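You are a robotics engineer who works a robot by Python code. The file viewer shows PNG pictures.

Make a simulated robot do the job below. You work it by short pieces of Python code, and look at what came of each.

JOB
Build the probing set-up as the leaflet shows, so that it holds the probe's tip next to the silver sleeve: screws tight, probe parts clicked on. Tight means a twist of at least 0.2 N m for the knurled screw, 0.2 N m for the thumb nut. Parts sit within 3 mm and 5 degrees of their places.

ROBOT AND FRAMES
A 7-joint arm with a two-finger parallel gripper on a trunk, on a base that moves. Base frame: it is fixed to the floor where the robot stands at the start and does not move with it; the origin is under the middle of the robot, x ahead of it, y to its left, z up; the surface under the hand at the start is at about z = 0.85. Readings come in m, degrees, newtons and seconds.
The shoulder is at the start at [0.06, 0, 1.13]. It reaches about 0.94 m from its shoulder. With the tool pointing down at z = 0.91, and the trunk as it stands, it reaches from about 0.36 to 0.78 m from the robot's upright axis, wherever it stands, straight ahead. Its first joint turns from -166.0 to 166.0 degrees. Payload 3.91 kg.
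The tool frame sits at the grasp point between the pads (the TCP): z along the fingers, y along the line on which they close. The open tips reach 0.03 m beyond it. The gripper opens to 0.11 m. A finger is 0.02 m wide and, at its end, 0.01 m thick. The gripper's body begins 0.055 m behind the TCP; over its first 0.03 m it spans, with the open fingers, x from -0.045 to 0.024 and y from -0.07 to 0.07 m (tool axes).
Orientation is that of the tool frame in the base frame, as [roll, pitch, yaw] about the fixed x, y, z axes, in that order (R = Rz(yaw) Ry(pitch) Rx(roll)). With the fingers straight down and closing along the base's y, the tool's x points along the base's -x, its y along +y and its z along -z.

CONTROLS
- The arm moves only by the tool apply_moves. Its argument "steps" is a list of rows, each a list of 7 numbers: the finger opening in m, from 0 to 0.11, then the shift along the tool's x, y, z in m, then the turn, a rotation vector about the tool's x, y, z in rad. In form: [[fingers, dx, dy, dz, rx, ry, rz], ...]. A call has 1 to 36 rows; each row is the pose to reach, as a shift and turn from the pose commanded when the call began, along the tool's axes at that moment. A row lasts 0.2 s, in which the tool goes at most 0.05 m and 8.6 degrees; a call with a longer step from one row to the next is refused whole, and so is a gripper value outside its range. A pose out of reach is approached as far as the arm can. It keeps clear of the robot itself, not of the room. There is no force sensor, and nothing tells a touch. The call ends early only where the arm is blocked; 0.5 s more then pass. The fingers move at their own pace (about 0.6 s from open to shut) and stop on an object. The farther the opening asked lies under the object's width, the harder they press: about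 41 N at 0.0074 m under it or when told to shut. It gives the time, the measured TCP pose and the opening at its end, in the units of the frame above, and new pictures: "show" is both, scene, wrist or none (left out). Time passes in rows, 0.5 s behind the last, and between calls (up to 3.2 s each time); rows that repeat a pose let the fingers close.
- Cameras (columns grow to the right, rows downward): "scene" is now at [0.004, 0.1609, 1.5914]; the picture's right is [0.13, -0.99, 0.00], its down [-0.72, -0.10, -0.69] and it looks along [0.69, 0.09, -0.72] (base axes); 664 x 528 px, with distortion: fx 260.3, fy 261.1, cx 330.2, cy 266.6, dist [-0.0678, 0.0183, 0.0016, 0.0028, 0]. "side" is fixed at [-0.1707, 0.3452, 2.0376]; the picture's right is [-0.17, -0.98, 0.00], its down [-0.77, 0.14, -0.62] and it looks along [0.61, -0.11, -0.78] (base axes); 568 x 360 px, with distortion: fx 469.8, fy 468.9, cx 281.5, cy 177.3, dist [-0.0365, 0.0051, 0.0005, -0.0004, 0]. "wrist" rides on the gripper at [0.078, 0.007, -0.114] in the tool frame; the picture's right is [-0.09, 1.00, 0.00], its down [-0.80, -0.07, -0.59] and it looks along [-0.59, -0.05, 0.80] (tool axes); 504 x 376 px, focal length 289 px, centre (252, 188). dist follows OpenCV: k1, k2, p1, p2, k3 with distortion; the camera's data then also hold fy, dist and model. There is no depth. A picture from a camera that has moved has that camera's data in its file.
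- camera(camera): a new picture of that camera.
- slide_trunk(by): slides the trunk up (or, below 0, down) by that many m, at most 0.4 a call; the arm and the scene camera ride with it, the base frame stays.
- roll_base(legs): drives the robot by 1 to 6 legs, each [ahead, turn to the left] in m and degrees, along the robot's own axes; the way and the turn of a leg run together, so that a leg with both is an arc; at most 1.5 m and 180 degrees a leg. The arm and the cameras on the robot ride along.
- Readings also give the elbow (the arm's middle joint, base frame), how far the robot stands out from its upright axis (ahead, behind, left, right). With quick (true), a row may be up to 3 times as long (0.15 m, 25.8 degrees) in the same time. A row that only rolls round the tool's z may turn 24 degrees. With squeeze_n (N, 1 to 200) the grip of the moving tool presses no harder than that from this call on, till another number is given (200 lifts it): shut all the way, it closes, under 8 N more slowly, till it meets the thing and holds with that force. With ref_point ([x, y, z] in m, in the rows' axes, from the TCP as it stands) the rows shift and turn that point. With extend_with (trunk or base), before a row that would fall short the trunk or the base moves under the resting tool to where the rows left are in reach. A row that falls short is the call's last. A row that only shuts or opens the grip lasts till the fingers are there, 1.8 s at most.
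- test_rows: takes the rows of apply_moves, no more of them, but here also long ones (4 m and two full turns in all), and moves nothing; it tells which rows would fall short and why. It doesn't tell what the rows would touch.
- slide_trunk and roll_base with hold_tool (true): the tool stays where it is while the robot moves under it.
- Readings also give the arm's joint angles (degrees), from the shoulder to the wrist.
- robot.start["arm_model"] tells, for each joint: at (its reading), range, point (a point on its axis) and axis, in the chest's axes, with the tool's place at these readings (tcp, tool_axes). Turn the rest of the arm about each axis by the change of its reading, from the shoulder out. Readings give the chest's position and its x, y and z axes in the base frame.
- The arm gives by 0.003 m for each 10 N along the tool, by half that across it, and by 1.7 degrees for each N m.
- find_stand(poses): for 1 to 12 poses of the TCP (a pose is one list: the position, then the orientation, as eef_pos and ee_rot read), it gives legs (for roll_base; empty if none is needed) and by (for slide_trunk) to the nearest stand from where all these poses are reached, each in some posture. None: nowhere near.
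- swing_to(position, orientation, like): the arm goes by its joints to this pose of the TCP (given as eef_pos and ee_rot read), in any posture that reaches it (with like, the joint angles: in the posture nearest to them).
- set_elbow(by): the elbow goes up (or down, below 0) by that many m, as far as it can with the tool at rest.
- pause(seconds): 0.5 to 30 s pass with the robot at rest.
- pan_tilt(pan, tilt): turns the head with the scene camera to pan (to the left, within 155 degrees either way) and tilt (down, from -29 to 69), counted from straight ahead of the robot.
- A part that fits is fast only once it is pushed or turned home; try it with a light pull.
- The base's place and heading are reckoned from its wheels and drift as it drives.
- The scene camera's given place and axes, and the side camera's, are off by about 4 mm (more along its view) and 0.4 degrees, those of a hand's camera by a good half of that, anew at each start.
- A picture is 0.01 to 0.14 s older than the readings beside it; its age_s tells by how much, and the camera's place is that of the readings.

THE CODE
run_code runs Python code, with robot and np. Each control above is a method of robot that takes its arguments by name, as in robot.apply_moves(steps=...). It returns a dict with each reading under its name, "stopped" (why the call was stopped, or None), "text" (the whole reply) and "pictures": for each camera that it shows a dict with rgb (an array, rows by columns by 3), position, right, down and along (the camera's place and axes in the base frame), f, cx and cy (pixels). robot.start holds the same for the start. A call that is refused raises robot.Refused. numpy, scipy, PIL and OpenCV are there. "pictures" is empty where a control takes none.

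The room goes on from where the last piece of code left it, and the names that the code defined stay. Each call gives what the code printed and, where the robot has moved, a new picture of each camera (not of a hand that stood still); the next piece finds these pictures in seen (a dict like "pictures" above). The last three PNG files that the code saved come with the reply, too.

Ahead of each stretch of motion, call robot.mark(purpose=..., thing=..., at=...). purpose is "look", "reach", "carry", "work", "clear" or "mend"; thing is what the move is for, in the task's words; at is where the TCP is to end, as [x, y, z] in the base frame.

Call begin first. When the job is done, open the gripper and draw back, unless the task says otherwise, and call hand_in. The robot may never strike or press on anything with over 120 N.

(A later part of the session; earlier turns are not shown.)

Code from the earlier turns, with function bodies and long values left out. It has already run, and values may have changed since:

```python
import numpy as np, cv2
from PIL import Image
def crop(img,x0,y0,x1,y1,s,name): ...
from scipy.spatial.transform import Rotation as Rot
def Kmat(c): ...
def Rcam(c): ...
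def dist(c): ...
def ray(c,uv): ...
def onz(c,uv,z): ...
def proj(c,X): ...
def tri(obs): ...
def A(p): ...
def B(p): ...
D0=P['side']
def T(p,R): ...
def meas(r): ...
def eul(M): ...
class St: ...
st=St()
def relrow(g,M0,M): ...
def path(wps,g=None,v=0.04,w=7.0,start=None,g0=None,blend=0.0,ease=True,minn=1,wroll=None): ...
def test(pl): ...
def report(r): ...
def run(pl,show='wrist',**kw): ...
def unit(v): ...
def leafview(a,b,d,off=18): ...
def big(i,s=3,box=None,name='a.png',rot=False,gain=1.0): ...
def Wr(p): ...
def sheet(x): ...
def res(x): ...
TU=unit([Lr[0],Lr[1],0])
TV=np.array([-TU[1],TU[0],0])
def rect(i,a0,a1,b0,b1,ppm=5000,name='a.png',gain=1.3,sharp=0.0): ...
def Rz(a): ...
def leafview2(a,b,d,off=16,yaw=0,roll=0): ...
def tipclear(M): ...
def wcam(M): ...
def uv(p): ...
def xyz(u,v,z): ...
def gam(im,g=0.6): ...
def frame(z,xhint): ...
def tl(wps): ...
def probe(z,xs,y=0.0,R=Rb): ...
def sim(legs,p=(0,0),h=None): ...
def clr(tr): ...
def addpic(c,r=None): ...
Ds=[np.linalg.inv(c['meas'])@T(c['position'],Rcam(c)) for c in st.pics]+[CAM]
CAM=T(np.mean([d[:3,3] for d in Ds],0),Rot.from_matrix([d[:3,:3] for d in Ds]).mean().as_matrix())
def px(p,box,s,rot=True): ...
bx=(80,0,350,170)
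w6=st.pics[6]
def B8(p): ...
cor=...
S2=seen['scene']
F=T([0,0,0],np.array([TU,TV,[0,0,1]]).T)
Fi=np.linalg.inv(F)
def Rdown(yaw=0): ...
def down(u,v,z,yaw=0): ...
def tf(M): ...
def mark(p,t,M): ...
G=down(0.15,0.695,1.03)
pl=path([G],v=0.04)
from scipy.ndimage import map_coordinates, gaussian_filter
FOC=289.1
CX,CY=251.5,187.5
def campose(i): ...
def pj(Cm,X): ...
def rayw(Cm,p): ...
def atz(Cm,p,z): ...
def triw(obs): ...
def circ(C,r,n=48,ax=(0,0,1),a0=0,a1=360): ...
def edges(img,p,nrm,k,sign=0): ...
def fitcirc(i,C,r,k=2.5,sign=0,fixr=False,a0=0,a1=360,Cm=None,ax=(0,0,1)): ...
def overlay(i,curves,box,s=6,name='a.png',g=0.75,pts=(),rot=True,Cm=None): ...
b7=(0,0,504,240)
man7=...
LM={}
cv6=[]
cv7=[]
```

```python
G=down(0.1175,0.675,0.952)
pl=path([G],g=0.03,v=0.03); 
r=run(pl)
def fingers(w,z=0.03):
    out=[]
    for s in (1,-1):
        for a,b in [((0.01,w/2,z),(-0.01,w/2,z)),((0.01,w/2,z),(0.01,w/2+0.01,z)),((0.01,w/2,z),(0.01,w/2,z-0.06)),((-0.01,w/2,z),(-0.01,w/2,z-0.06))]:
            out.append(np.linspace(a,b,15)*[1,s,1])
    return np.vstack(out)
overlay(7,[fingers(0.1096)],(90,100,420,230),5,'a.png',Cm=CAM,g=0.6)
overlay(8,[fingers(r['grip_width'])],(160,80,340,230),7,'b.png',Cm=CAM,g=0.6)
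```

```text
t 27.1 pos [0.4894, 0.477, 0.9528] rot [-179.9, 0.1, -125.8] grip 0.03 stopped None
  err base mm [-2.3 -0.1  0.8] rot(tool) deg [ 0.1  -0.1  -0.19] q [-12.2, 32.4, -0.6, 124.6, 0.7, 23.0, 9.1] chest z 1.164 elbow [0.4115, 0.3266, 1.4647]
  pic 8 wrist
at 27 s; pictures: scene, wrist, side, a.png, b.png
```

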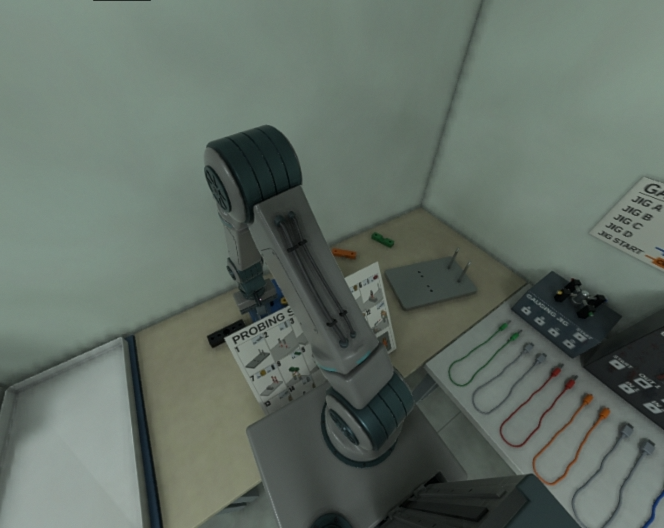

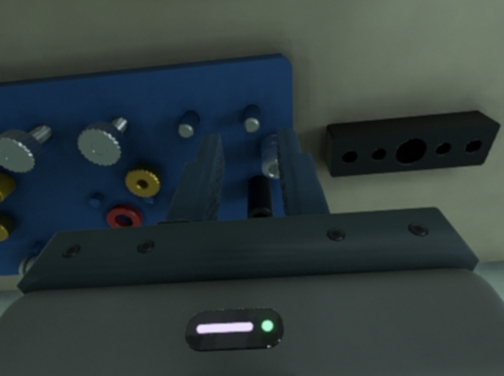

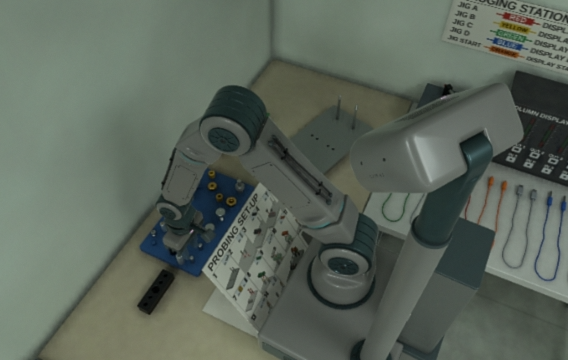

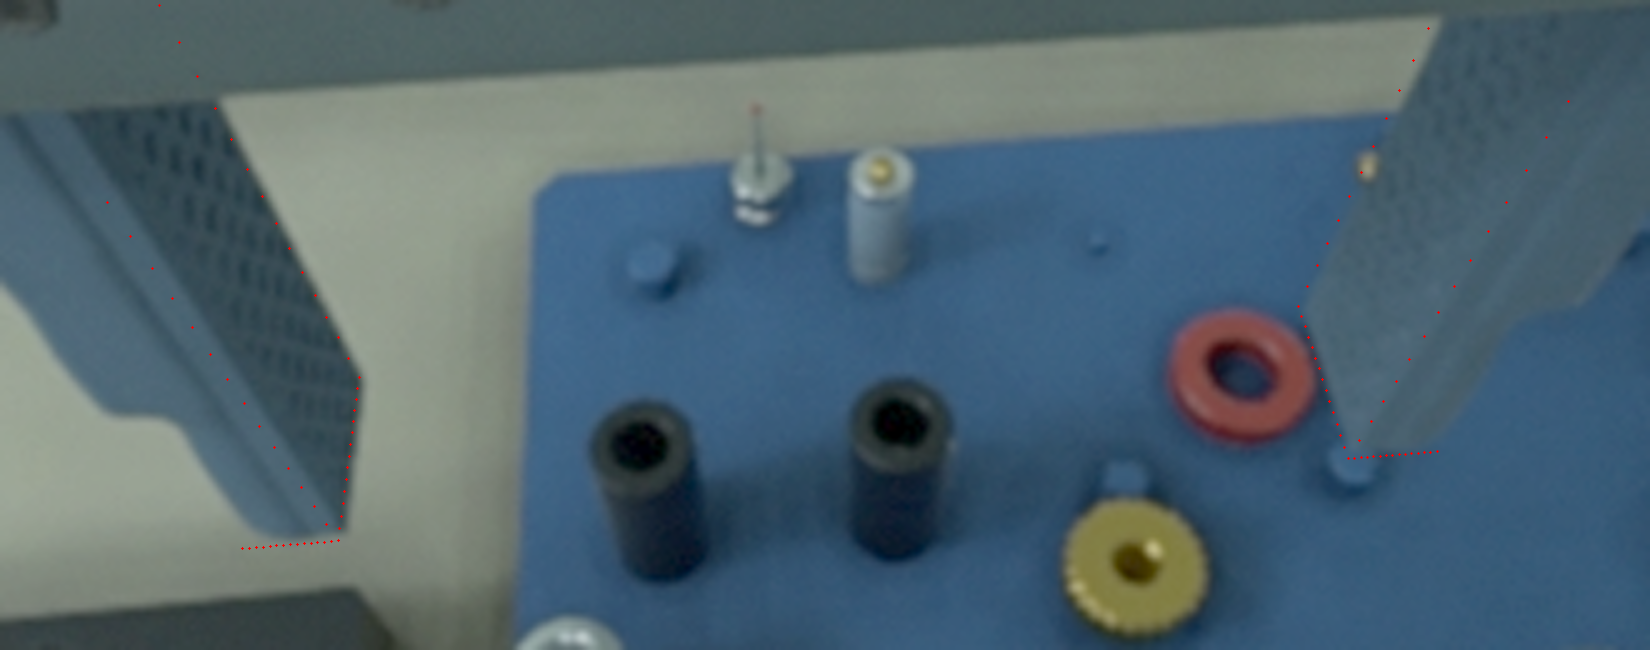

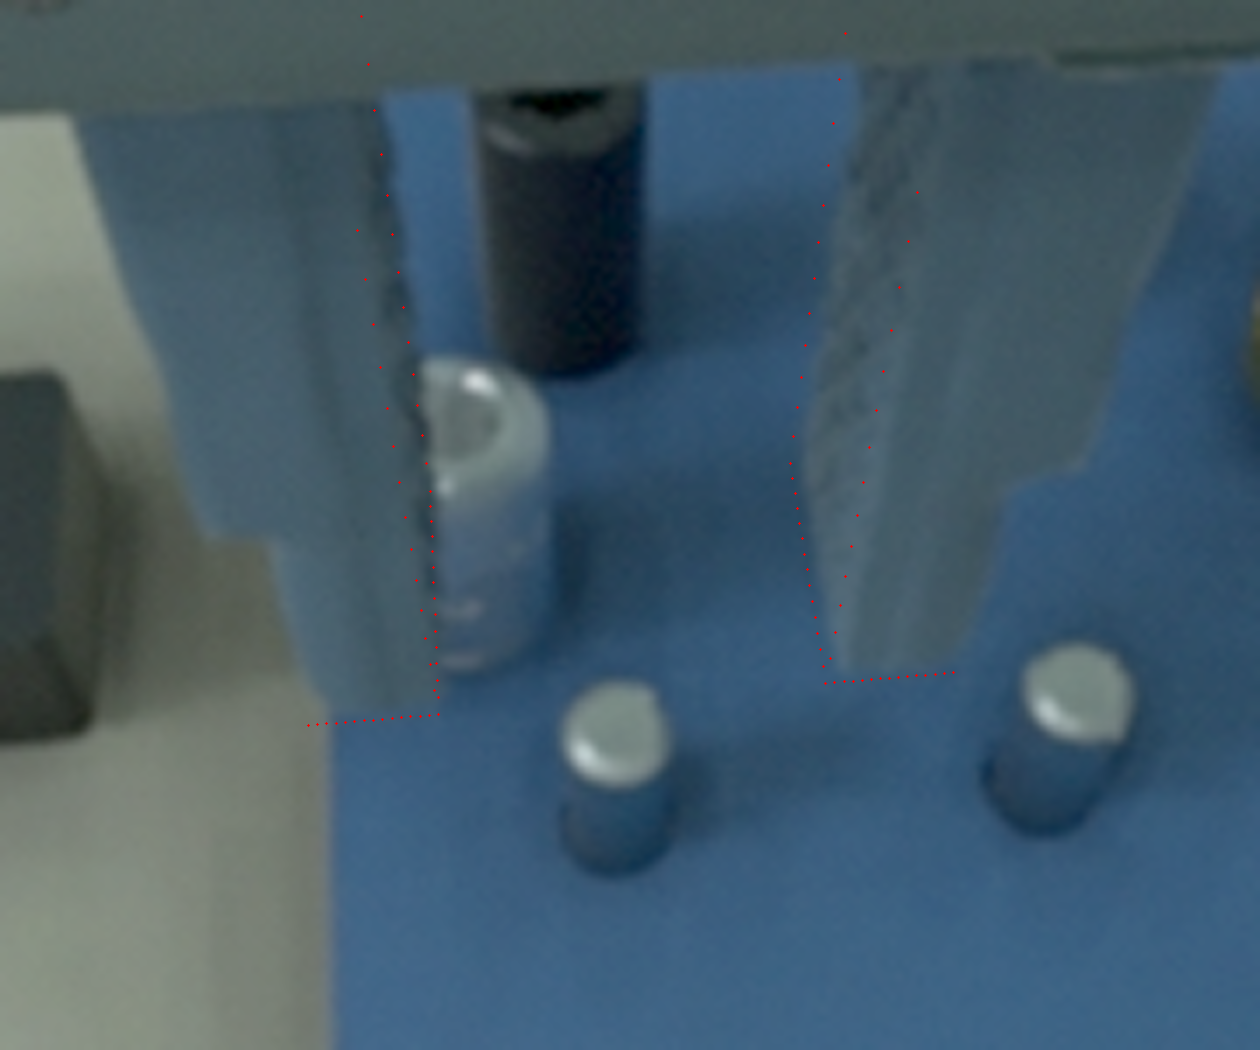

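```python
for i,c in enumerate(st.pics):
    Tc=T(c['position'],Rcam(c))@np.linalg.inv(CAM)
    f_=lambda M:(np.round((M[:3,3]-c['cmd'][:3,3])*1000,1),np.round(np.degrees(Rot.from_matrix(M[:3,:3]@c['cmd'][:3,:3].T).as_rotvec()),2))
    print(i,'cam-cmd',*f_(Tc),' meas-cmd',*f_(c['meas']), 'age',c['age_s'])
def track(i,names,k=2.5,show=None,s=4,name='a.png',minq=0.55,**kw):
    cur=[]
    for n in names:
        L_=LM[n]; f=fitcirc(i,L_['X'],L_['r'],k=k,sign=L_.get('sign',0),**kw)
        if f is None: print(n,'none'); continue
        d=f['p']-pj(campose(i),L_['X'])[0]; ok=f['q']>=minq and abs(f['r']/L_['r']-1)<0.2
        print(n,'d',d.round(2),'r',round(f['r']*1000,2),'q',round(f['q'],2),'' if ok else 'REJ')
        if ok: L_['obs'][i]=f['p']; L_.setdefault('robs',{})[i]=f['r']/((f['C']-campose(i)[:3,3])@campose(i)[:3,2])
        cur.append(circ(f['C'],f['r'],32))
    if show: overlay(i,cur,show,s,name)
LM['pin1']['X']=atz(campose(7),LM['pin1']['obs'][7],0.897)
for n,(p6,p7,rr) in {'bh1':((431-0,50),(465,82),.005),'bh2':((413,54),(441,85),.005),'bh3':((392,56),(414,87),.011),'bh4':((375,58),(388,90),.005),'bh5':((360,60),(364,93),.005)}.items():
    if n=='bh1': p6=(426,51)
    f6=fitcirc(6,atz(campose(6),p6,0.88),rr,k=2.5,sign=1); f7=fitcirc(7,atz(campose(7),p7,0.88),rr,k=2.5,sign=1)
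    X,e=triw([(6,f6['p']),(7,f7['p'])]); LM[n]=dict(X=X,r=f7['r'],obs={6:f6['p'],7:f7['p']},sign=1); print(n,X,e,f7['r'],f6['q'],f7['q'])
track(8,['pin1','pin2','screw1','nut1','bh1','bh2','bh3','bh4','bh5'],k=3.5,show=(0,60,504,240),s=3)
```

```text
0 cam-cmd [1.4 1.2 0.2] [-0.38 -0.    0.  ]  meas-cmd [ 2.5  1.1 -0.7] [-0.41  0.12 -0.02] age 0.027
1 cam-cmd [ 3.   1.1 -0.6] [-0.04 -0.11 -0.27]  meas-cmd [ 3.1  0.9 -0.8] [-0.06 -0.05 -0.18] age 0.035
2 cam-cmd [2.2 0.4 0.9] [-0.08 -0.22 -0.37]  meas-cmd [ 1.  -0.7  1.3] [-0.02 -0.17 -0.35] age 0.034
3 cam-cmd [0.4 0.3 1.7] [-0.07 -0.28 -0.42]  meas-cmd [0.9 0.6 0.8] [-0.07 -0.23 -0.42] age 0.049
4 cam-cmd [ 1.3  1.4 -0.6] [-0.09  0.01 -0.17]  meas-cmd [ 0.3  1.1 -0.4] [-0.01 -0.08 -0.18] age 0.031
5 cam-cmd [1.1 1.4 1.2] [ 0.07  0.09 -0.14]  meas-cmd [1.5 1.3 1.9] [ 0.05 -0.05 -0.3 ] age 0.027
6 cam-cmd [-2.3 -0.4 -0.4] [ 0.07 -0.09  0.33]  meas-cmd [-1.5  0.8  0.2] [ 0.1 -0.2  0.2] age 0.05
7 cam-cmd [-0.8  0.2 -0.4] [-0.08 -0.11  0.18]  meas-cmd [-1.4  1.2  0.2] [ 0.16 -0.12  0.29] age 0.048
8 cam-cmd [-2.7 -0.2 -0.3] [-0.08 -0.09  0.04]  meas-cmd [-2.3 -0.1  0.8] [ 0.02 -0.14  0.19] age 0.047
bh1 [-0.0539  0.7174  0.8623] [array([-0.4,  0.5]), array([ 0.7, -0.8])] 0.005064043218653477 1.0 0.95
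bh2 [-0.0308  0.7175  0.8631] [array([-0.5,  0.5]), array([ 0.8, -0.8])] 0.004857044614124124 1.0 1.0
bh3 [-0.0056  0.7173  0.8646] [array([-0.6,  0.5]), array([ 0.9, -0.7])] 0.010512474763145964 1.0 0.9833333333333333
bh4 [0.0204 0.7167 0.8683] [array([-0.6,  0.4]), array([ 1. , -0.5])] 0.004937725086818804 1.0 1.0
bh5 [0.0438 0.7158 0.8722] [array([-0.7,  0.3]), array([ 1.1, -0.3])] 0.005133175819968438 1.0 1.0
pin1 d [ 4.47 -5.12] r 4.76 q 0.83 
pin2 d [-0.62 -0.37] r 4.82 q 0.3 REJ
screw1 d [ 3.77 -3.1 ] r 13.09 q 1.0 
nut1 d [ 2.94 -2.89] r 13.17 q 0.97 
bh1 d [2.7  2.65] r 5.38 q 0.98 
bh2 d [2.38 2.32] r 5.14 q 0.88 
bh3 d [1.78 2.01] r 11.26 q 0.95 
bh4 d [1.63 0.7 ] r 5.12 q 0.93 
bh5 d [ 1.56 -0.47] r 5.25 q 0.9
at 27 s; pictures: a.png
```

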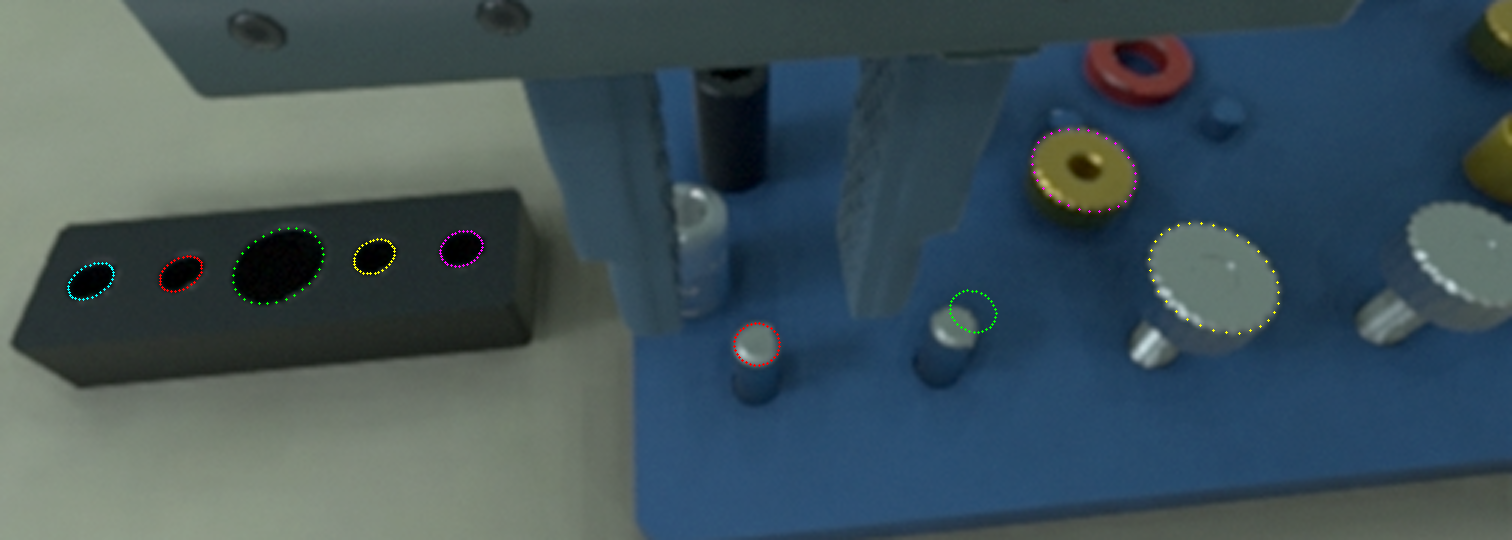

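```python
def skew(v): return np.array([[0,-v[2],v[1]],[v[2],0,-v[0]],[-v[1],v[0],0.]])
def ex(v): return Rot.from_rotvec(v).as_matrix()
def lg(R): return Rot.from_matrix(R).as_rotvec()
HE=CAM.copy(); GG={}; GC=np.array([0.45,0.6,1.0]); st.epoch=0
ZG=[['pin1','pin2'],['screw1','screw2'],['nut1','nut2'],['bh1','bh2','bh3','bh4','bh5'],['yel1','yel2'],['blk1','blk2']]
FOBS=[]  # (point in tool frame, pixel, sigma)
SIG=dict(cmd=(0.0005,0.12),meas=(0.00075,0.1),cam=(0.00075,0.085),px=0.3)
def wp(): return [i for i,c in enumerate(st.pics) if i>=6 and c['name']=='wrist']
def init_pic(i):
    c=st.pics[i]
    if 'tool' in c: return
    c.setdefault('epoch',st.epoch); G=GG.setdefault(c['epoch'],np.eye(4))
    Ms=[Fi@c['meas'],Fi@T(c['position'],Rcam(c))@np.linalg.inv(CAM)]+([] if c.get('load') else [G@Fi@c['cmd']]*2)
    c['tool']=T(np.mean([m[:3,3] for m in Ms],0),Rot.from_matrix([m[:3,:3] for m in Ms]).mean().as_matrix()); c['opt']=c['tool']@HE
def BA(iters=4,verbose=True):
    global HE
    I=wp(); [init_pic(i) for i in I]
    names=[n for n in LM if len(LM[n]['obs'])>=1]; eps=sorted({st.pics[i]['epoch'] for i in I})
    ix={}; n=6
    for e in eps: ix['G',e]=n; n+=6
    for i in I: ix[i]=n; n+=6
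    for k in names: ix[k]=n; n+=3
    for it in range(iters):
        Hs=np.zeros((n,n)); g=np.zeros(n); allr=[]
        def add(r,blocks,sig):
            r=np.atleast_1d(r)/sig; idx=np.concatenate([np.arange(a,a+J.shape[1]) for a,J in blocks]); J=np.hstack([J for a,J in blocks])/np.reshape(sig,(-1,1))
            Hs[np.ix_(idx,idx)]+=J.T@J; g[idx]+=J.T@r
        s6=lambda s: np.r_[[s[0]]*3,[np.radians(s[1])]*3]
        add(np.r_[HE[:3,3]-CAM[:3,3],lg(HE[:3,:3]@CAM[:3,:3].T)],[(0,np.eye(6))],s6((0.002,0.25)))
        for e in eps: add(np.zeros(6),[(ix['G',e],np.eye(6))],s6((0.02,2)))
        for i in I:
            c=st.pics[i]; M=c['tool']
            Z=Fi@c['meas']; add(np.r_[M[:3,3]-Z[:3,3],lg(M[:3,:3]@Z[:3,:3].T)],[(ix[i],np.eye(6))],s6(SIG['meas']))
            Z=Fi@T(c['position'],Rcam(c)); Mc=M@CAM; J=np.eye(6); J[:3,3:]=-skew(Mc[:3,3]-M[:3,3])
            add(np.r_[Mc[:3,3]-Z[:3,3],lg(Mc[:3,:3]@Z[:3,:3].T)],[(ix[i],J)],s6(SIG['cam']))
            if not c.get('load'):
                Z=GG[c['epoch']]@Fi@c['cmd']; J=-np.eye(6); J[:3,3:]=skew(Z[:3,3]-GC)
                add(np.r_[M[:3,3]-Z[:3,3],lg(M[:3,:3]@Z[:3,:3].T)],[(ix[i],np.eye(6)),(ix['G',c['epoch']],J)],s6(SIG['cmd']))
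        def pjJ(Xt):
            Xc=HE[:3,:3].T@(Xt-HE[:3,3]); p=Xc[:2]/Xc[2]*FOC+[CX,CY]
            Jp=FOC/Xc[2]*np.array([[1,0,-Xc[0]/Xc[2]],[0,1,-Xc[1]/Xc[2]]])@HE[:3,:3].T
            return p,Jp,np.hstack([-Jp,Jp@skew(Xt-HE[:3,3])])
        for k in names:
            X=LM[k]['X']; add(np.zeros(3),[(ix[k],np.eye(3))],np.ones(3)*0.02)
            if 'z' in LM[k]: add(X[2]-LM[k]['z'][0],[(ix[k],np.array([[0,0,1.]]))],np.array([LM[k]['z'][1]]))
            for i,o in LM[k]['obs'].items():
                M=st.pics[i]['tool']; Xt=M[:3,:3].T@(X-M[:3,3]); p,Jp,JH=pjJ(Xt); JX=Jp@M[:3,:3].T; e=p-o
                s=SIG['px']*LM[k].get('w',1); s*=np.sqrt(1+(np.linalg.norm(e)/(2.5*s))**2) if it>0 else 1
                add(e,[(0,JH),(ix[i],np.hstack([-JX,JX@skew(X-M[:3,3])])),(ix[k],JX)],np.ones(2)*s); allr.append((np.linalg.norm(e),k,i))
        for Xt,o,s in FOBS:
            p,Jp,JH=pjJ(np.array(Xt)); add(p-o,[(0,JH)],np.ones(2)*s)
        for grp in ZG:
            grp=[k for k in grp if k in ix]
            for a,b in zip(grp[:-1],grp[1:]): add(LM[a]['X'][2]-LM[b]['X'][2],[(ix[a],np.array([[0,0,1.]])),(ix[b],np.array([[0,0,-1.]]))],np.array([0.0002]))
        for a,b,d,s in VERT:
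            if a in ix and b in ix: add(LM[a]['X']-LM[b]['X']-d,[(ix[a],np.eye(3)),(ix[b],-np.eye(3))],np.array(s))
        dx=-np.linalg.solve(Hs,g)
        HE=T(HE[:3,3]+dx[:3],ex(dx[3:6])@HE[:3,:3])
        for e in eps:
            d=dx[ix['G',e]:ix['G',e]+6]; Rg=ex(d[3:]); GG[e]=T(GC+d[:3]-Rg@GC,Rg)@GG[e]
        for i in I:
            d=dx[ix[i]:ix[i]+6]; M=st.pics[i]['tool']; st.pics[i]['tool']=T(M[:3,3]+d[:3],ex(d[3:])@M[:3,:3]); st.pics[i]['opt']=st.pics[i]['tool']@HE
        for k in names: LM[k]['X']=LM[k]['X']+dx[ix[k]:ix[k]+3]
    Cv=np.linalg.inv(Hs); sd=np.sqrt(np.diag(Cv))
    for k in names: LM[k]['sd']=sd[ix[k]:ix[k]+3]
    st.Cv=Cv; st.ix=ix
    if verbose:
        allr.sort(reverse=True)
        print('BA rms',round(float(np.sqrt(np.mean([a[0]**2 for a in allr]))),2),'worst',[(round(float(a),1),b,c_) for a,b,c_ in allr[:4]])
        print(' HE mm',((HE[:3,3]-CAM[:3,3])*1000).round(2),'deg',np.degrees(lg(HE[:3,:3]@CAM[:3,:3].T)).round(2),'sd',(sd[:3]*1000).round(2),np.degrees(sd[3:6]).round(2))
VERT=[]
def show(names):
    for k in names: print(' ',k,LM[k]['X'],'sd',(LM[k]['sd']*1000).round(1),'r',round(LM[k]['r']*1000,1),list(LM[k]['obs']))
def dev(i):
    c=st.pics[i]; Z=GG[c['epoch']]@Fi@c['cmd']; M=c['tool']
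    print(' pic',i,'tool',M[:3,3],'dev mm',((M[:3,3]-Z[:3,3])*1000).round(2),'deg',np.degrees(lg(M[:3,:3]@Z[:3,:3].T)).round(2))
BA(); track(8,['pin1','pin2','screw1','nut1']); BA(); show(LM); [dev(i) for i in wp()]; print(GG)
```

```text
BA rms 0.11 worst [(0.4, 'sleeve', 6), (0.2, 'pin1', 6), (0.2, 'sleeve', 7), (0.2, 'pin1', 8)]
 HE mm [-0.07  0.04  0.  ] deg [-0.02  0.06  0.01] sd [1.83 1.83 1.84] [0.12 0.14 0.23]
pin1 d [-0.1  -0.13] r 4.99 q 0.83 
pin2 d [ 0.2  -0.38] r 4.9 q 0.95 
screw1 d [-0.02  0.03] r 13.42 q 1.0 
nut1 d [-0.03  0.02] r 13.52 q 0.97 
BA rms 0.11 worst [(0.4, 'sleeve', 6), (0.3, 'pin1', 6), (0.2, 'sleeve', 7), (0.2, 'pin2', 7)]
 HE mm [-0.07  0.04  0.01] deg [-0.01  0.06  0.01] sd [1.83 1.83 1.84] [0.12 0.14 0.23]
  pin1 [0.116  0.6772 0.8863] sd [1.9 2.  2.1] r 4.4 [6, 7, 8]
  pin2 [0.1607 0.6776 0.8863] sd [1.9 2.  2.1] r 4.7 [6, 7, 8]
  screw1 [0.2156 0.6788 0.899 ] sd [1.9 2.  2. ] r 13.2 [6, 7, 8]
  screw2 [0.2754 0.6795 0.899 ] sd [2.  2.1 2. ] r 13.2 [6, 7]
  bush [0.3358 0.6804 0.8772] sd [2.2 2.2 2.4] r 15.2 [6, 7]
  nut1 [0.2076 0.7236 0.8778] sd [2.  2.  2.1] r 13.2 [6, 7, 8]
  nut2 [0.3605 0.7632 0.8778] sd [2.2 2.3 2.1] r 13.5 [6, 7]
  red [0.2419 0.7686 0.8701] sd [2.1 2.3 2.9] r 14.6 [6, 7]
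  yel2 [0.3344 0.7215 0.8788] sd [2.1 2.2 2.3] r 10.2 [6, 7]
  yel1 [0.402  0.7919 0.8788] sd [2.3 2.5 2.3] r 10.3 [6, 7]
  sleeve [0.0995 0.706  0.8949] sd [2.1 2.5 4.9] r 7.7 [6, 7]
  ext [0.1662 0.8083 0.8968] sd [2.1 2.4 2.8] r 6.6 [6, 7]
  blk1 [0.1632 0.7439 0.9039] sd [2.  2.1 2.6] r 9.5 [6, 7]
  blk2 [0.1152 0.7434 0.9039] sd [2.  2.1 2.6] r 9.3 [6, 7]
  bh1 [-0.0491  0.715   0.8716] sd [2.1 2.1 2.2] r 5.1 [6, 7, 8]
  bh2 [-0.0271  0.7152  0.8716] sd [2.1 2.1 2.1] r 4.9 [6, 7, 8]
  bh3 [-0.0031  0.7156  0.8716] sd [2.  2.  2.1] r 10.5 [6, 7, 8]
  bh4 [0.0209 0.7161 0.8716] sd [2.  2.  2.1] r 4.9 [6, 7, 8]
  bh5 [0.0428 0.7165 0.8716] sd [2.  2.  2.1] r 5.1 [6, 7, 8]
 pic 6 tool [0.1982 0.6742 1.209 ] dev mm [ 0.16  0.02 -0.15] deg [ 0.06 -0.01  0.08]
 pic 7 tool [0.1483 0.6945 1.0303] dev mm [-0.09  0.23  0.26] deg [-0.    0.03 -0.  ]
 pic 8 tool [0.1159 0.674  0.9519] dev mm [-0.07 -0.24 -0.11] deg [-0.04 -0.06 -0.09]
{0: array([[ 1.    , -0.0036, -0.0012,  0.002 ],
       [ 0.0036,  1.    , -0.0015,  0.0003],
       [ 0.0012,  0.0015,  1.    , -0.0012],
       [ 0.    ,  0.    ,  0.    ,  1.    ]])}
at 27 s; pictures: none, as the robot has not moved
```

```python
SIG['px']=0.22
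def linefit(i,a,b,Cm,k=3,n=20,sign=0):
    img=gaussian_filter(st.pics[i]['rgb'].astype(float),(0.6,0.6,0))
    X=np.linspace(a,b,n); p=pj(Cm,X); t=unit(p[-1]-p[0]); nr=np.tile([t[1],-t[0]],(n,1))
    off,w=edges(img,p,nr,k,sign); return X,p,nr,off,w
for i in (0,1,2,5,7,8):
    w=st.pics[i]['grip']; out=[]
    for s in (1,-1):
        for nm,a,b in [('tipin',(-0.007,w/2,0.03),(0.007,w/2,0.03)),('far',(-0.01,w/2,0.024),(-0.01,w/2,-0.005)),('near',(0.01,w/2+0.002,0.03),(0.01,w/2+0.007,0.03))]:
            X,p,nr,off,ww=linefit(i,np.array(a)*[1,s,1],np.array(b)*[1,s,1],HE)
            out.append((nm,s,(np.median(off)*nr[0]).round(2).tolist()))
    print(i,w,out)
```

```text
0 0.1096 [('tipin', 1, [-1.16, -0.15]), ('far', 1, [-0.67, 0.36]), ('near', 1, [0.08, 0.98]), ('tipin', -1, [-1.06, 0.35]), ('far', -1, [-1.46, -0.69]), ('near', -1, [0.09, 1.05])]
1 0.1096 [('tipin', 1, [-1.31, -0.17]), ('far', 1, [-0.69, 0.37]), ('near', 1, [0.05, 0.63]), ('tipin', -1, [-1.04, 0.34]), ('far', -1, [-1.46, -0.68]), ('near', -1, [0.09, 1.16])]
2 0.1096 [('tipin', 1, [-1.25, -0.16]), ('far', 1, [-0.74, 0.4]), ('near', 1, [0.09, 1.05]), ('tipin', -1, [-0.89, 0.29]), ('far', -1, [-1.34, -0.63]), ('near', -1, [0.09, 1.09])]
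5 0.1096 [('tipin', 1, [-1.18, -0.15]), ('far', 1, [-0.64, 0.35]), ('near', 1, [0.09, 1.15]), ('tipin', -1, [-0.53, 0.17]), ('far', -1, [-1.26, -0.59]), ('near', -1, [0.09, 1.06])]
7 0.1096 [('tipin', 1, [-1.21, -0.15]), ('far', 1, [-0.68, 0.36]), ('near', 1, [0.07, 0.81]), ('tipin', -1, [-0.4, 0.13]), ('far', -1, [-0.98, -0.46]), ('near', -1, [0.05, 0.67])]
8 0.03 [('tipin', 1, [-0.87, 0.03]), ('far', 1, [-1.24, 0.18]), ('near', 1, [0.06, 0.71]), ('tipin', -1, [-1.6, 0.26]), ('far', -1, [-2.05, -0.26]), ('near', -1, [0.05, 0.63])]
at 27 s; pictures: none, as the robot has not moved
```

```python
for Xt,d in [((0,0,0.03),(-1.25,0.55)),((0,0.055,0.03),(-1.2,0.6)),((0,-0.055,0.03),(-1.0,0.6))]:
    FOBS.append((Xt,pj(HE,np.array(Xt))[0]+d,0.6))
BA(); show(['pin1','pin2']); dev(8)
def want(M): return F@np.linalg.inv(GG[st.epoch])@M
def cur(): return GG[st.epoch]@Fi@st.cmd
def D(u,v,z,yaw=0): return T([u,v,z],Rdown(yaw))
def go(wps,g=None,hold=0,show='wrist',kw={},chk=True,**k):
    pl=path([want(M) for M in wps],g=g,**k)
    if chk:
        t=test(pl)
        if 'every row' not in t: raise RuntimeError(t)
    pl=pl+[pl[-1]]*hold
    return run(pl,show=show,**kw)
def mk(p,t,M): mark(p,t,F@M)
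X=LM['pin1']['X']; Gp=D(X[0],X[1],X[2]-0.012+0.03)
mk('reach','dowel pin',Gp)
r=go([Gp],g=0.022,v=0.018)
init_pic(len(st.pics)-1); track(9,['pin1','pin2','screw1','bh2','bh3','bh4','bh5'],show=(130,70,420,230),s=5); BA(); dev(9)
def intool(i,X): M=st.pics[i]['tool']; return (np.asarray(X)-M[:3,3])@M[:3,:3]
print(intool(9,LM['pin1']['X']))
```

```text
BA rms 0.11 worst [(0.4, 'sleeve', 6), (0.2, 'pin1', 6), (0.2, 'sleeve', 7), (0.2, 'pin2', 7)]
 HE mm [0.19 0.71 0.09] deg [-0.01  0.06  0.01] sd [0.48 0.46 0.62] [0.11 0.13 0.18]
  pin1 [0.1153 0.6769 0.8862] sd [0.5 0.6 1.1] r 4.4 [6, 7, 8]
  pin2 [0.16   0.6774 0.8862] sd [0.5 0.6 1.1] r 4.7 [6, 7, 8]
 pic 8 tool [0.1159 0.674  0.9519] dev mm [-0.08 -0.23 -0.13] deg [-0.04 -0.06 -0.09]
t 28.9 pos [0.4903, 0.4806, 0.9039] rot [179.7, 0.0, -125.7] grip 0.0219 stopped None
  err base mm [-2.3  0.9 -0.3] rot(tool) deg [-0.23 -0.09 -0.5 ] q [-11.5, 39.5, 0.0, 123.6, 1.0, 16.7, 8.6] chest z 1.164 elbow [0.4313, 0.3563, 1.4308]
  pic 9 wrist
pin1 d [1.2 1.2] r 4.83 q 0.75 
pin2 d [0.81 1.35] r 5.06 q 0.95 
screw1 d [0.46 1.39] r 13.4 q 0.9 
bh2 d [-1.23  0.91] r 4.95 q 0.82 
bh3 d [-0.93  0.79] r 10.9 q 0.8 
bh4 d [-0.56  0.74] r 5.09 q 0.9 
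bh5 d [-0.22  0.63] r 5.28 q 0.83 
BA rms 0.13 worst [(0.5, 'pin1', 8), (0.4, 'sleeve', 6), (0.3, 'pin1', 9), (0.2, 'sleeve', 7)]
 HE mm [0.46 0.59 0.22] deg [-0.05 -0.05  0.01] sd [0.45 0.43 0.61] [0.1  0.11 0.18]
 pic 9 tool [0.1149 0.6762 0.9042] dev mm [-0.09 -0.55 -0.04] deg [0.04 0.19 0.16]
[-0.0011 -0.0001  0.0182]
at 29 s; pictures: scene, wrist, side, a.png
```

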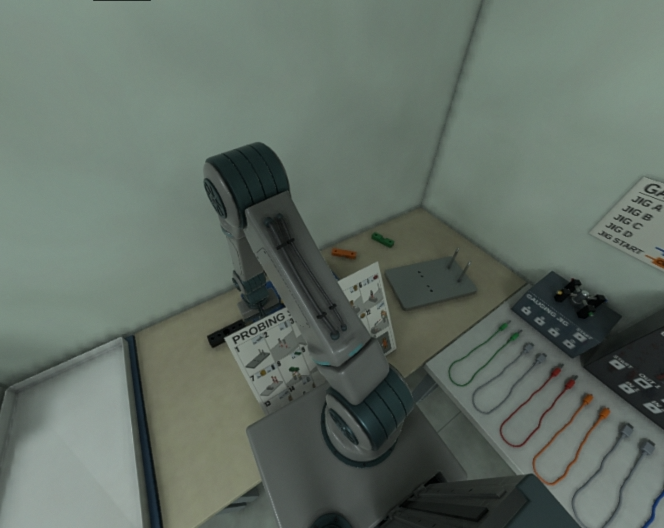

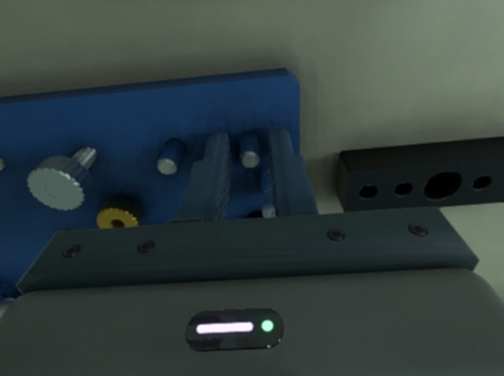

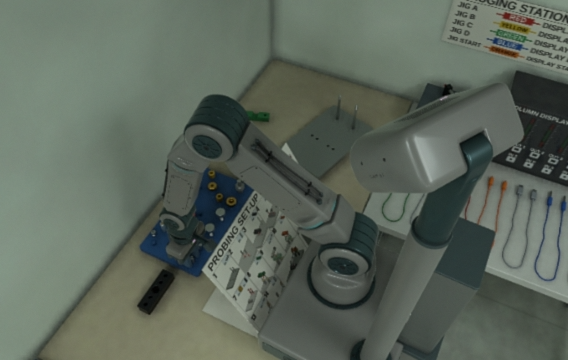

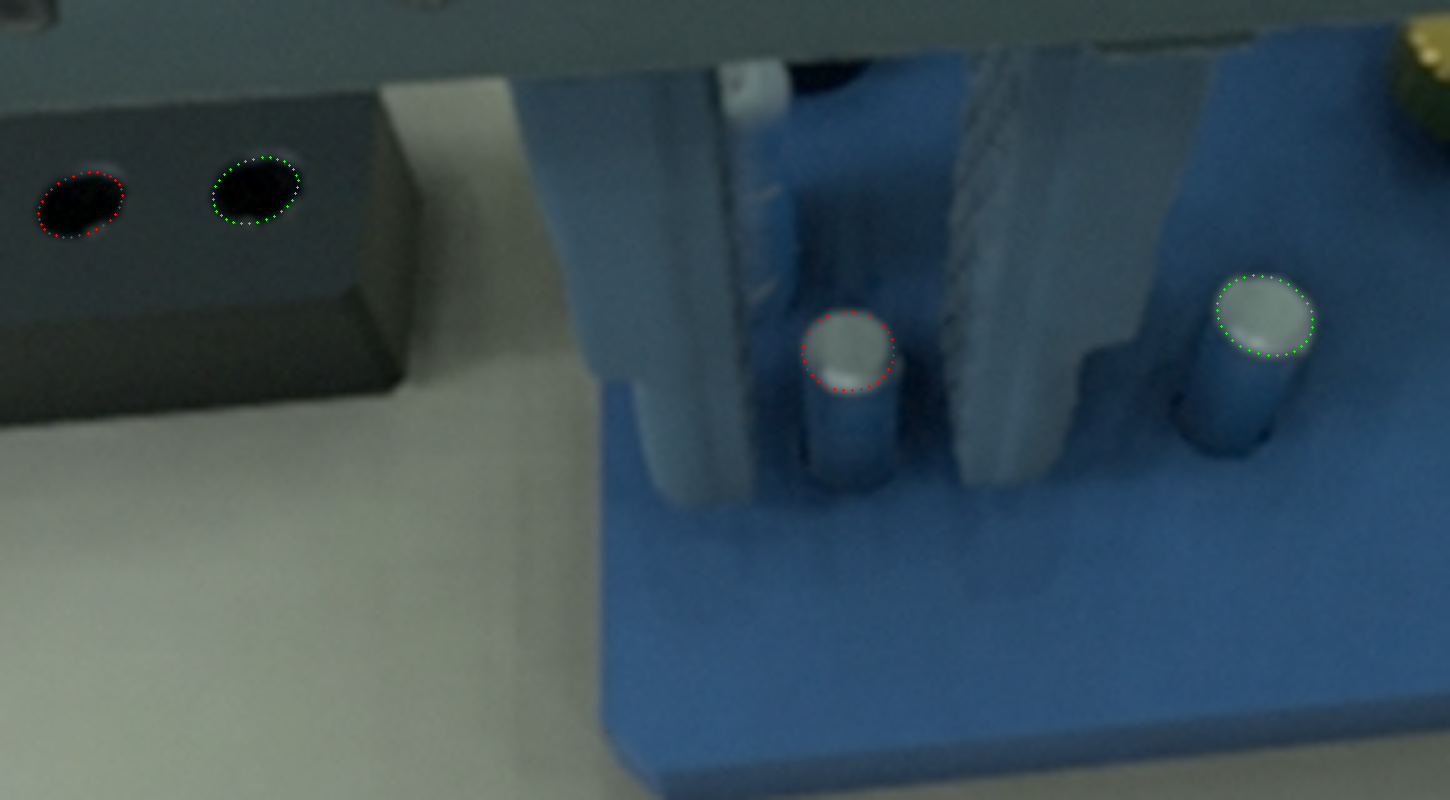

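```python
def grip(g,show='none',**kw): return run([(g,st.cmd.copy())],show=show,**kw)
def up(M,dz): M=M.copy(); M[2,3]+=dz; return M
def mv(M,d): M=M.copy(); M[:3,3]+=d; return M
def last(): i=len(st.pics)-1; init_pic(i); return i
grip(0.0)
HP=intool(9,LM['pin1']['X'])
M=cur()
mk('carry','dowel pin',D(0.697,0.551,0.905))
r=go([up(M,0.025),mv(M,[0,0.005,0.09]),D(0.47,0.69,1.01,-30),D(0.60,0.58,1.02,-60)],v=[0.015,0.03,0.045,0.045],blend=2)
i=last(); big(i,3,(0,0,504,240),rot=True,gain=1.4)
```

```text
t 29.4 pos [0.4903, 0.4807, 0.9038] rot [179.7, 0.0, -125.7] grip 0.0084 stopped None
  err base mm [-2.3  1.  -0.4] rot(tool) deg [-0.23 -0.09 -0.5 ] q [-11.6, 39.5, 0.0, 123.6, 1.0, 16.7, 8.7] chest z 1.164 elbow [0.4313, 0.3563, 1.4308]
t 33.6 pos [0.8266, 0.1172, 1.0188] rot [180.0, 0.1, 173.9] grip 0.0084 stopped None
  err base mm [-0.1  2.3 -1.4] rot(tool) deg [-0.08 -0.14 -0.15] q [39.2, 36.1, -16.7, 101.9, 14.1, 43.9, -4.7] chest z 1.164 elbow [0.5591, 0.1584, 1.448]
  pic 10 wrist
at 34 s; pictures: scene, wrist, side, a.png
```

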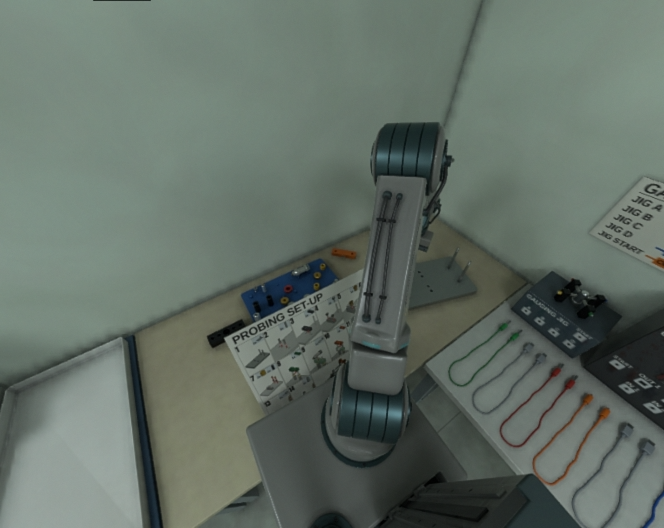

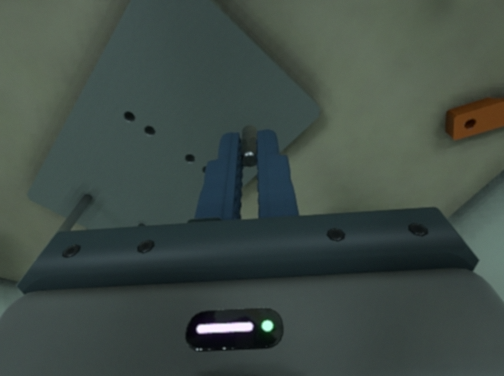

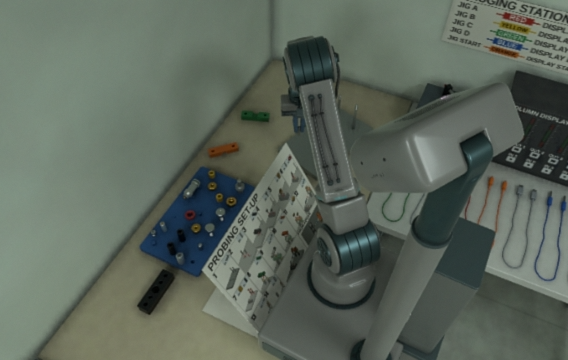

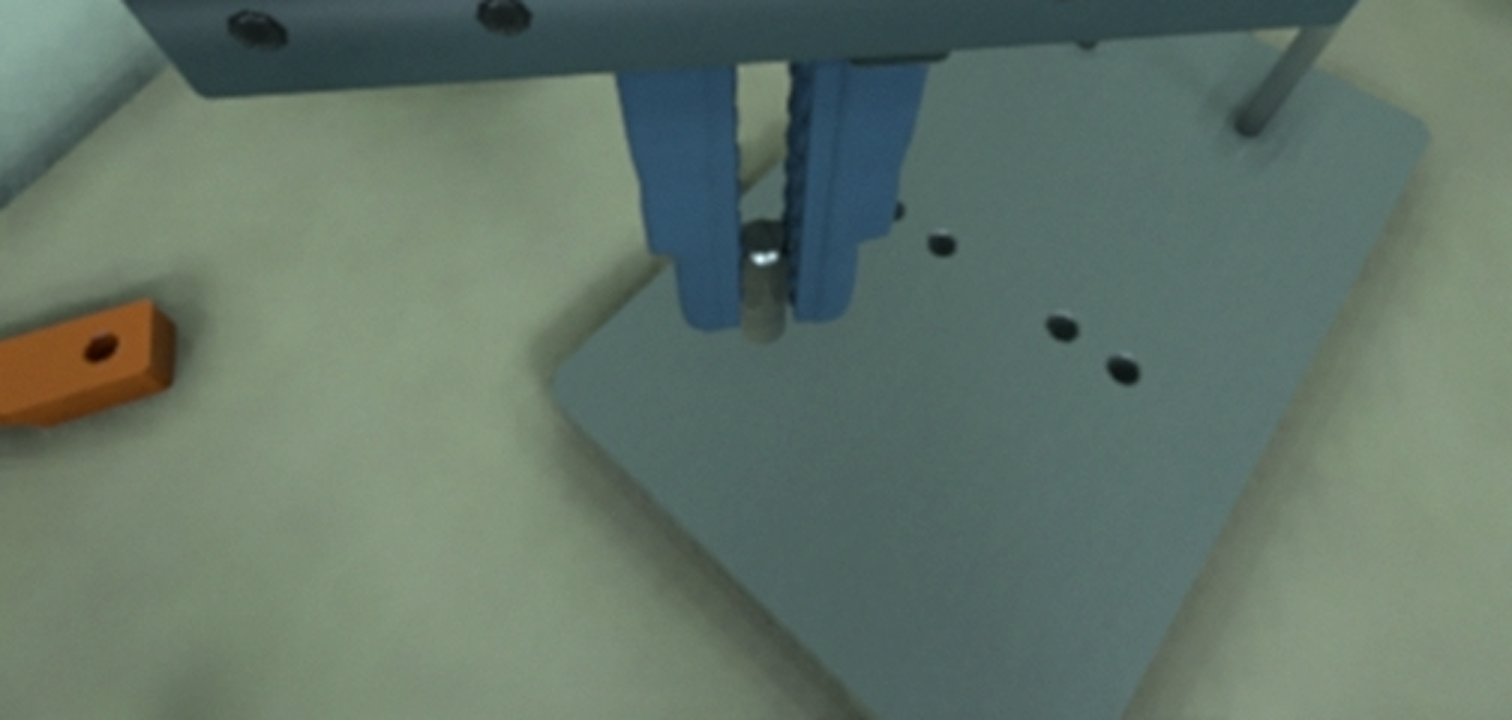

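```python
def newlm(n,i,p,z,r,sign=0,k=2.5,**kw):
    f=fitcirc(i,atz(campose(i),p,z),r,k=k,sign=sign)
    LM[n]=dict(X=atz(campose(i),f['p'],z),r=f['r'],obs={i:f['p']},sign=sign,**kw); print(n,LM[n]['X'],round(f['r']*1000,2),f['q'])
for n,p in {'h2':(941,243),'h3':(1062,327),'h4':(1123,370)}.items(): newlm(n,10,px(p,b7,3),0.868,0.005,1)
ZG.append(['h1','h2','h3','h4'])
X=LM['h2']['X']
r=go([D(X[0],X[1],0.975,-107.5)],v=0.03)
i=last(); big(i,3,(0,0,504,240),rot=True,gain=1.4)
overlay(i,[circ(LM[n]['X'],0.005) for n in ('h2','h3','h4')],(120,40,380,200),6,'b.png')
```

```text
h2 [0.6987 0.555  0.868 ] 4.57 1.0
h3 [0.6849 0.5089 0.868 ] 4.65 0.9166666666666666
h4 [0.6786 0.4879 0.868 ] 4.72 1.0
t 35.9 pos [0.8917, 0.0388, 0.9739] rot [180.0, 0.0, 126.8] grip 0.0084 stopped None
  err base mm [ 0.2  2.4 -1.3] rot(tool) deg [-0.09  0.03 -0.55] q [42.6, 50.4, -26.1, 85.9, 26.4, 49.8, 27.9] chest z 1.164 elbow [0.6218, 0.1501, 1.3785]
  pic 11 wrist
at 36 s; pictures: scene, wrist, side, a.png, b.png
```

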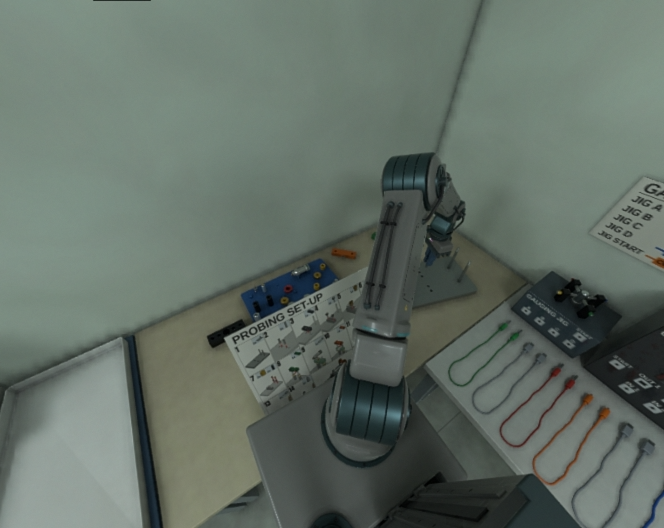

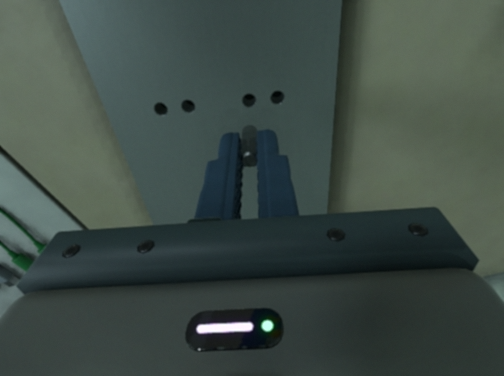

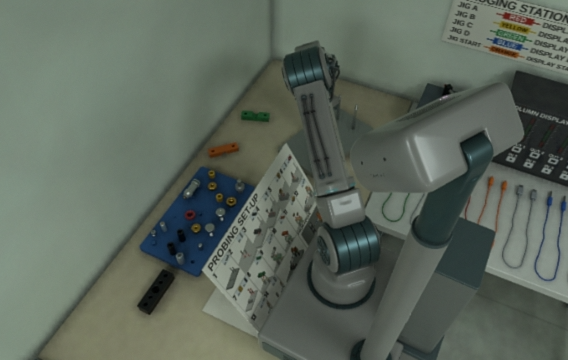

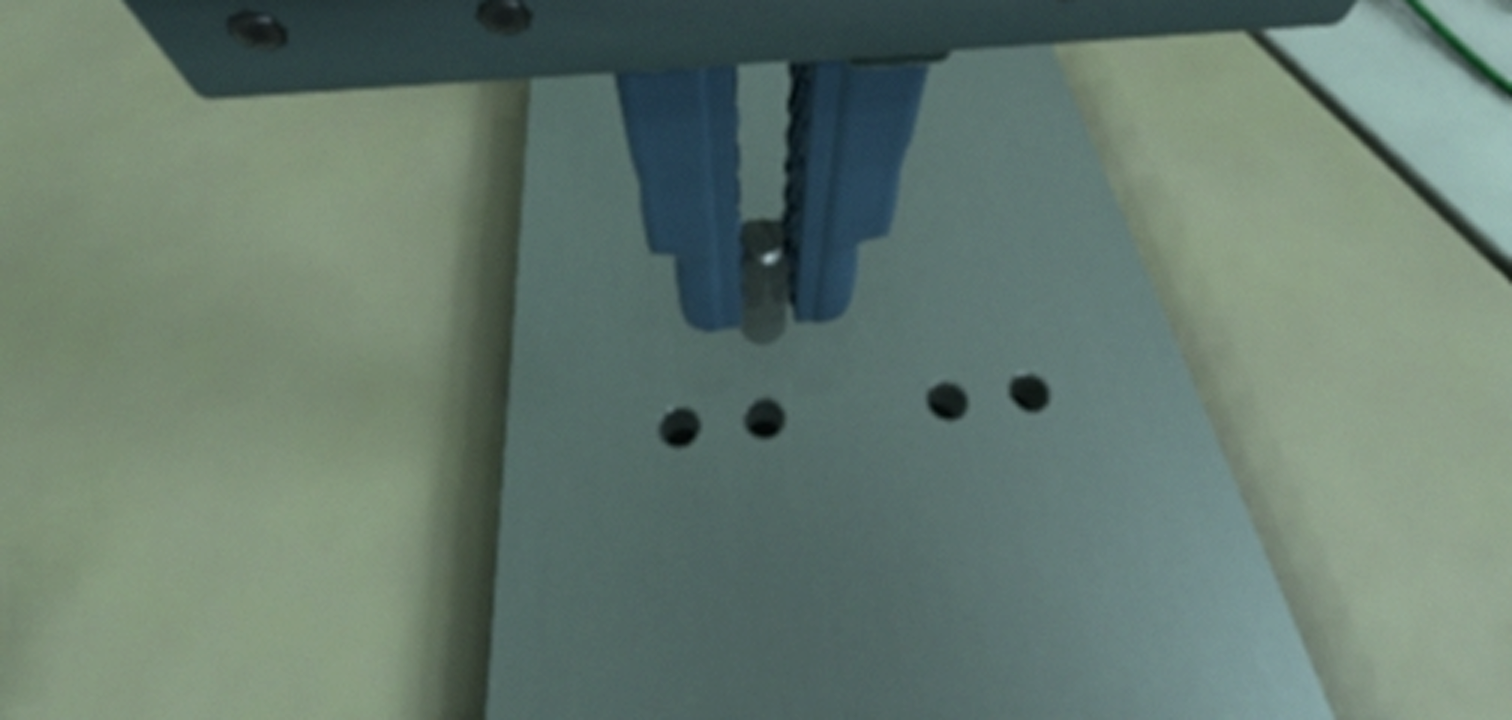

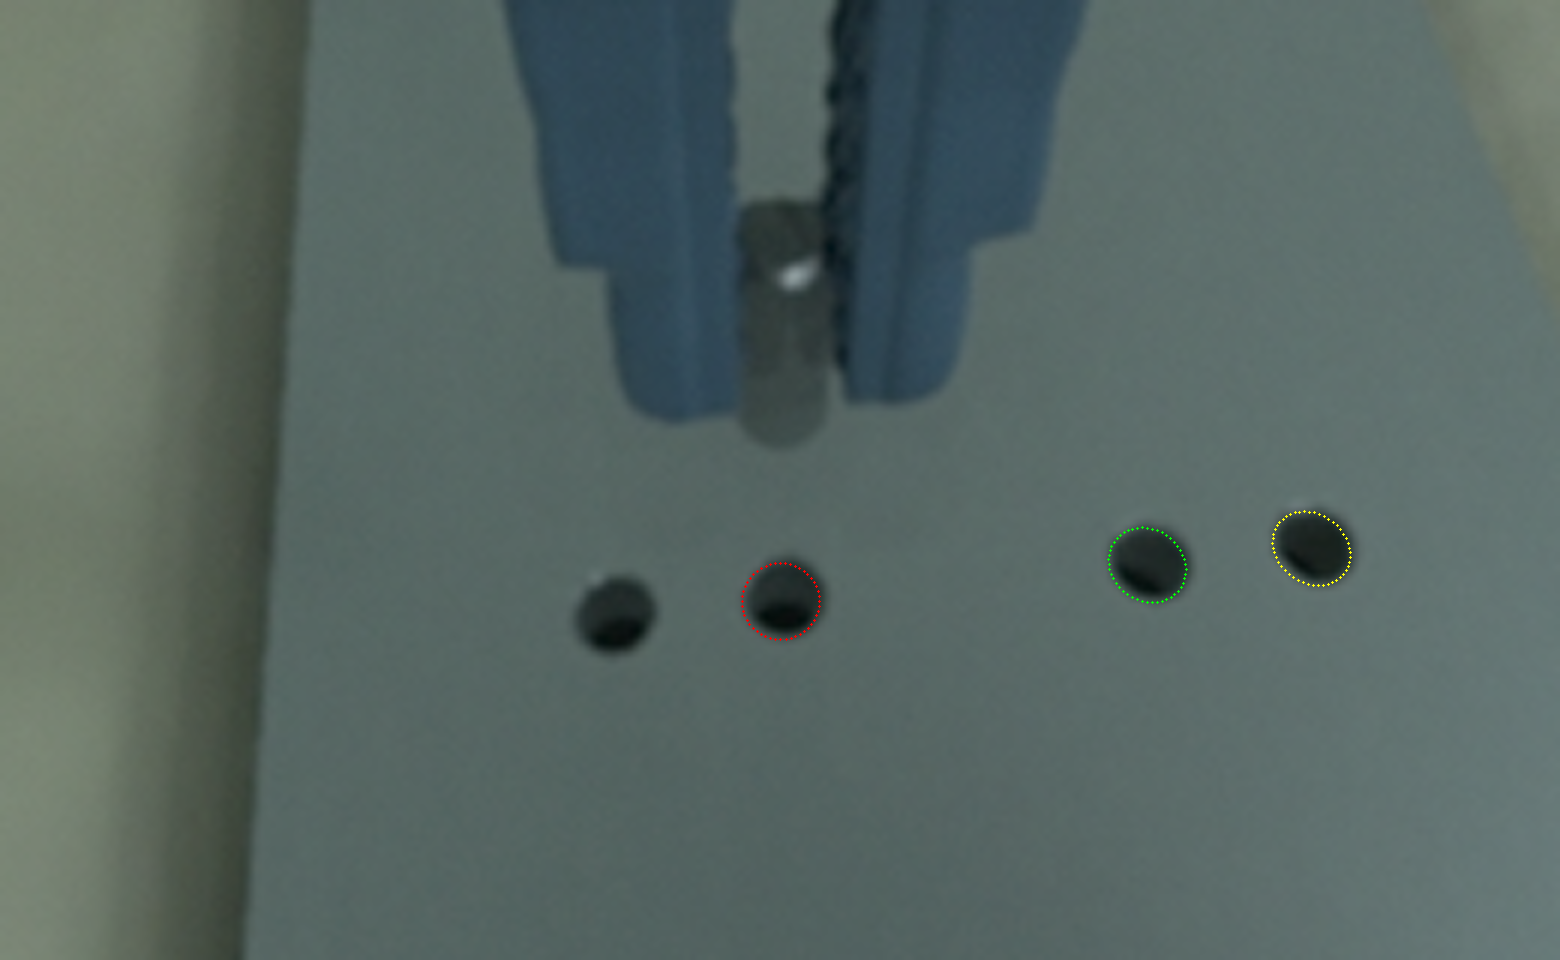

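```python
for n in ('h2','h3','h4'): LM[n]['r']=0.005
track(11,['h2','h3','h4']); newlm('h1',11,px((680,427),b7,3),0.868,0.005,1)
BA(); show(['h1','h2','h3','h4','pin1']); dev(10); dev(11)
HP=intool(9,LM['pin1']['X']); print('held top',HP)
f=fitcirc(11,HP,0.0047,Cm=HE,a0=100,a1=260,fixr=True); print(f)
def cyl(C,r,L,ax=(0,0,1),Cm=None,n=12):
    C=np.array(C,float); ax=unit(ax); Cm=HE if Cm is None else Cm
    s=unit(np.cross(ax,C-Cm[:3,3])); return np.vstack([circ(C,r,36,ax),circ(C+L*ax,r,36,ax),np.linspace(C+r*s,C+r*s+L*ax,n),np.linspace(C-r*s,C-r*s+L*ax,n)])
overlay(11,[cyl(HP,0.005,0.032)],(220,110,280,180),16,'a.png',Cm=HE,g=0.7)
overlay(10,[cyl(HP,0.005,0.032)],(220,110,280,180),16,'b.png',Cm=HE,g=0.7)
```

```text
h2 d [-0.89  0.67] r 5.0 q 1.0 
h3 d [-0.68  0.32] r 4.99 q 1.0 
h4 d [-0.59  0.35] r 4.95 q 1.0 
h1 [0.7052 0.5753 0.868 ] 4.94 1.0
BA rms 0.12 worst [(0.5, 'pin1', 8), (0.4, 'sleeve', 6), (0.3, 'pin1', 9), (0.2, 'sleeve', 7)]
 HE mm [0.49 0.71 0.04] deg [-0.04 -0.02  0.07] sd [0.45 0.41 0.58] [0.09 0.11 0.17]
  h1 [0.7049 0.5756 0.8681] sd [0.9 0.5 1.9] r 4.9 [11]
  h2 [0.6986 0.5547 0.8681] sd [0.9 0.5 1.9] r 5.0 [10, 11]
  h3 [0.6847 0.5087 0.8681] sd [0.8 0.6 1.8] r 5.0 [10, 11]
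  h4 [0.6784 0.4877 0.8681] sd [0.7 0.7 1.8] r 5.0 [10, 11]
  pin1 [0.1148 0.6773 0.8859] sd [0.4 0.5 0.9] r 4.4 [6, 7, 8, 9]
 pic 10 tool [0.6001 0.5802 1.0191] dev mm [ 0.04 -0.12 -0.38] deg [-0.03 -0.13 -0.14]
 pic 11 tool [0.6987 0.5558 0.9742] dev mm [-0.04  0.35 -0.18] deg [-0.04 -0.03  0.09]
held top [-0.001  -0.0001  0.0181]
{'p': array([249.5488, 159.0596]), 'r': np.float64(0.0047), 'C': array([-0.0009, -0.    ,  0.0182]), 'rms': 0.3474757723749068, 'q': 0.7}
at 36 s; pictures: a.png, b.png
```

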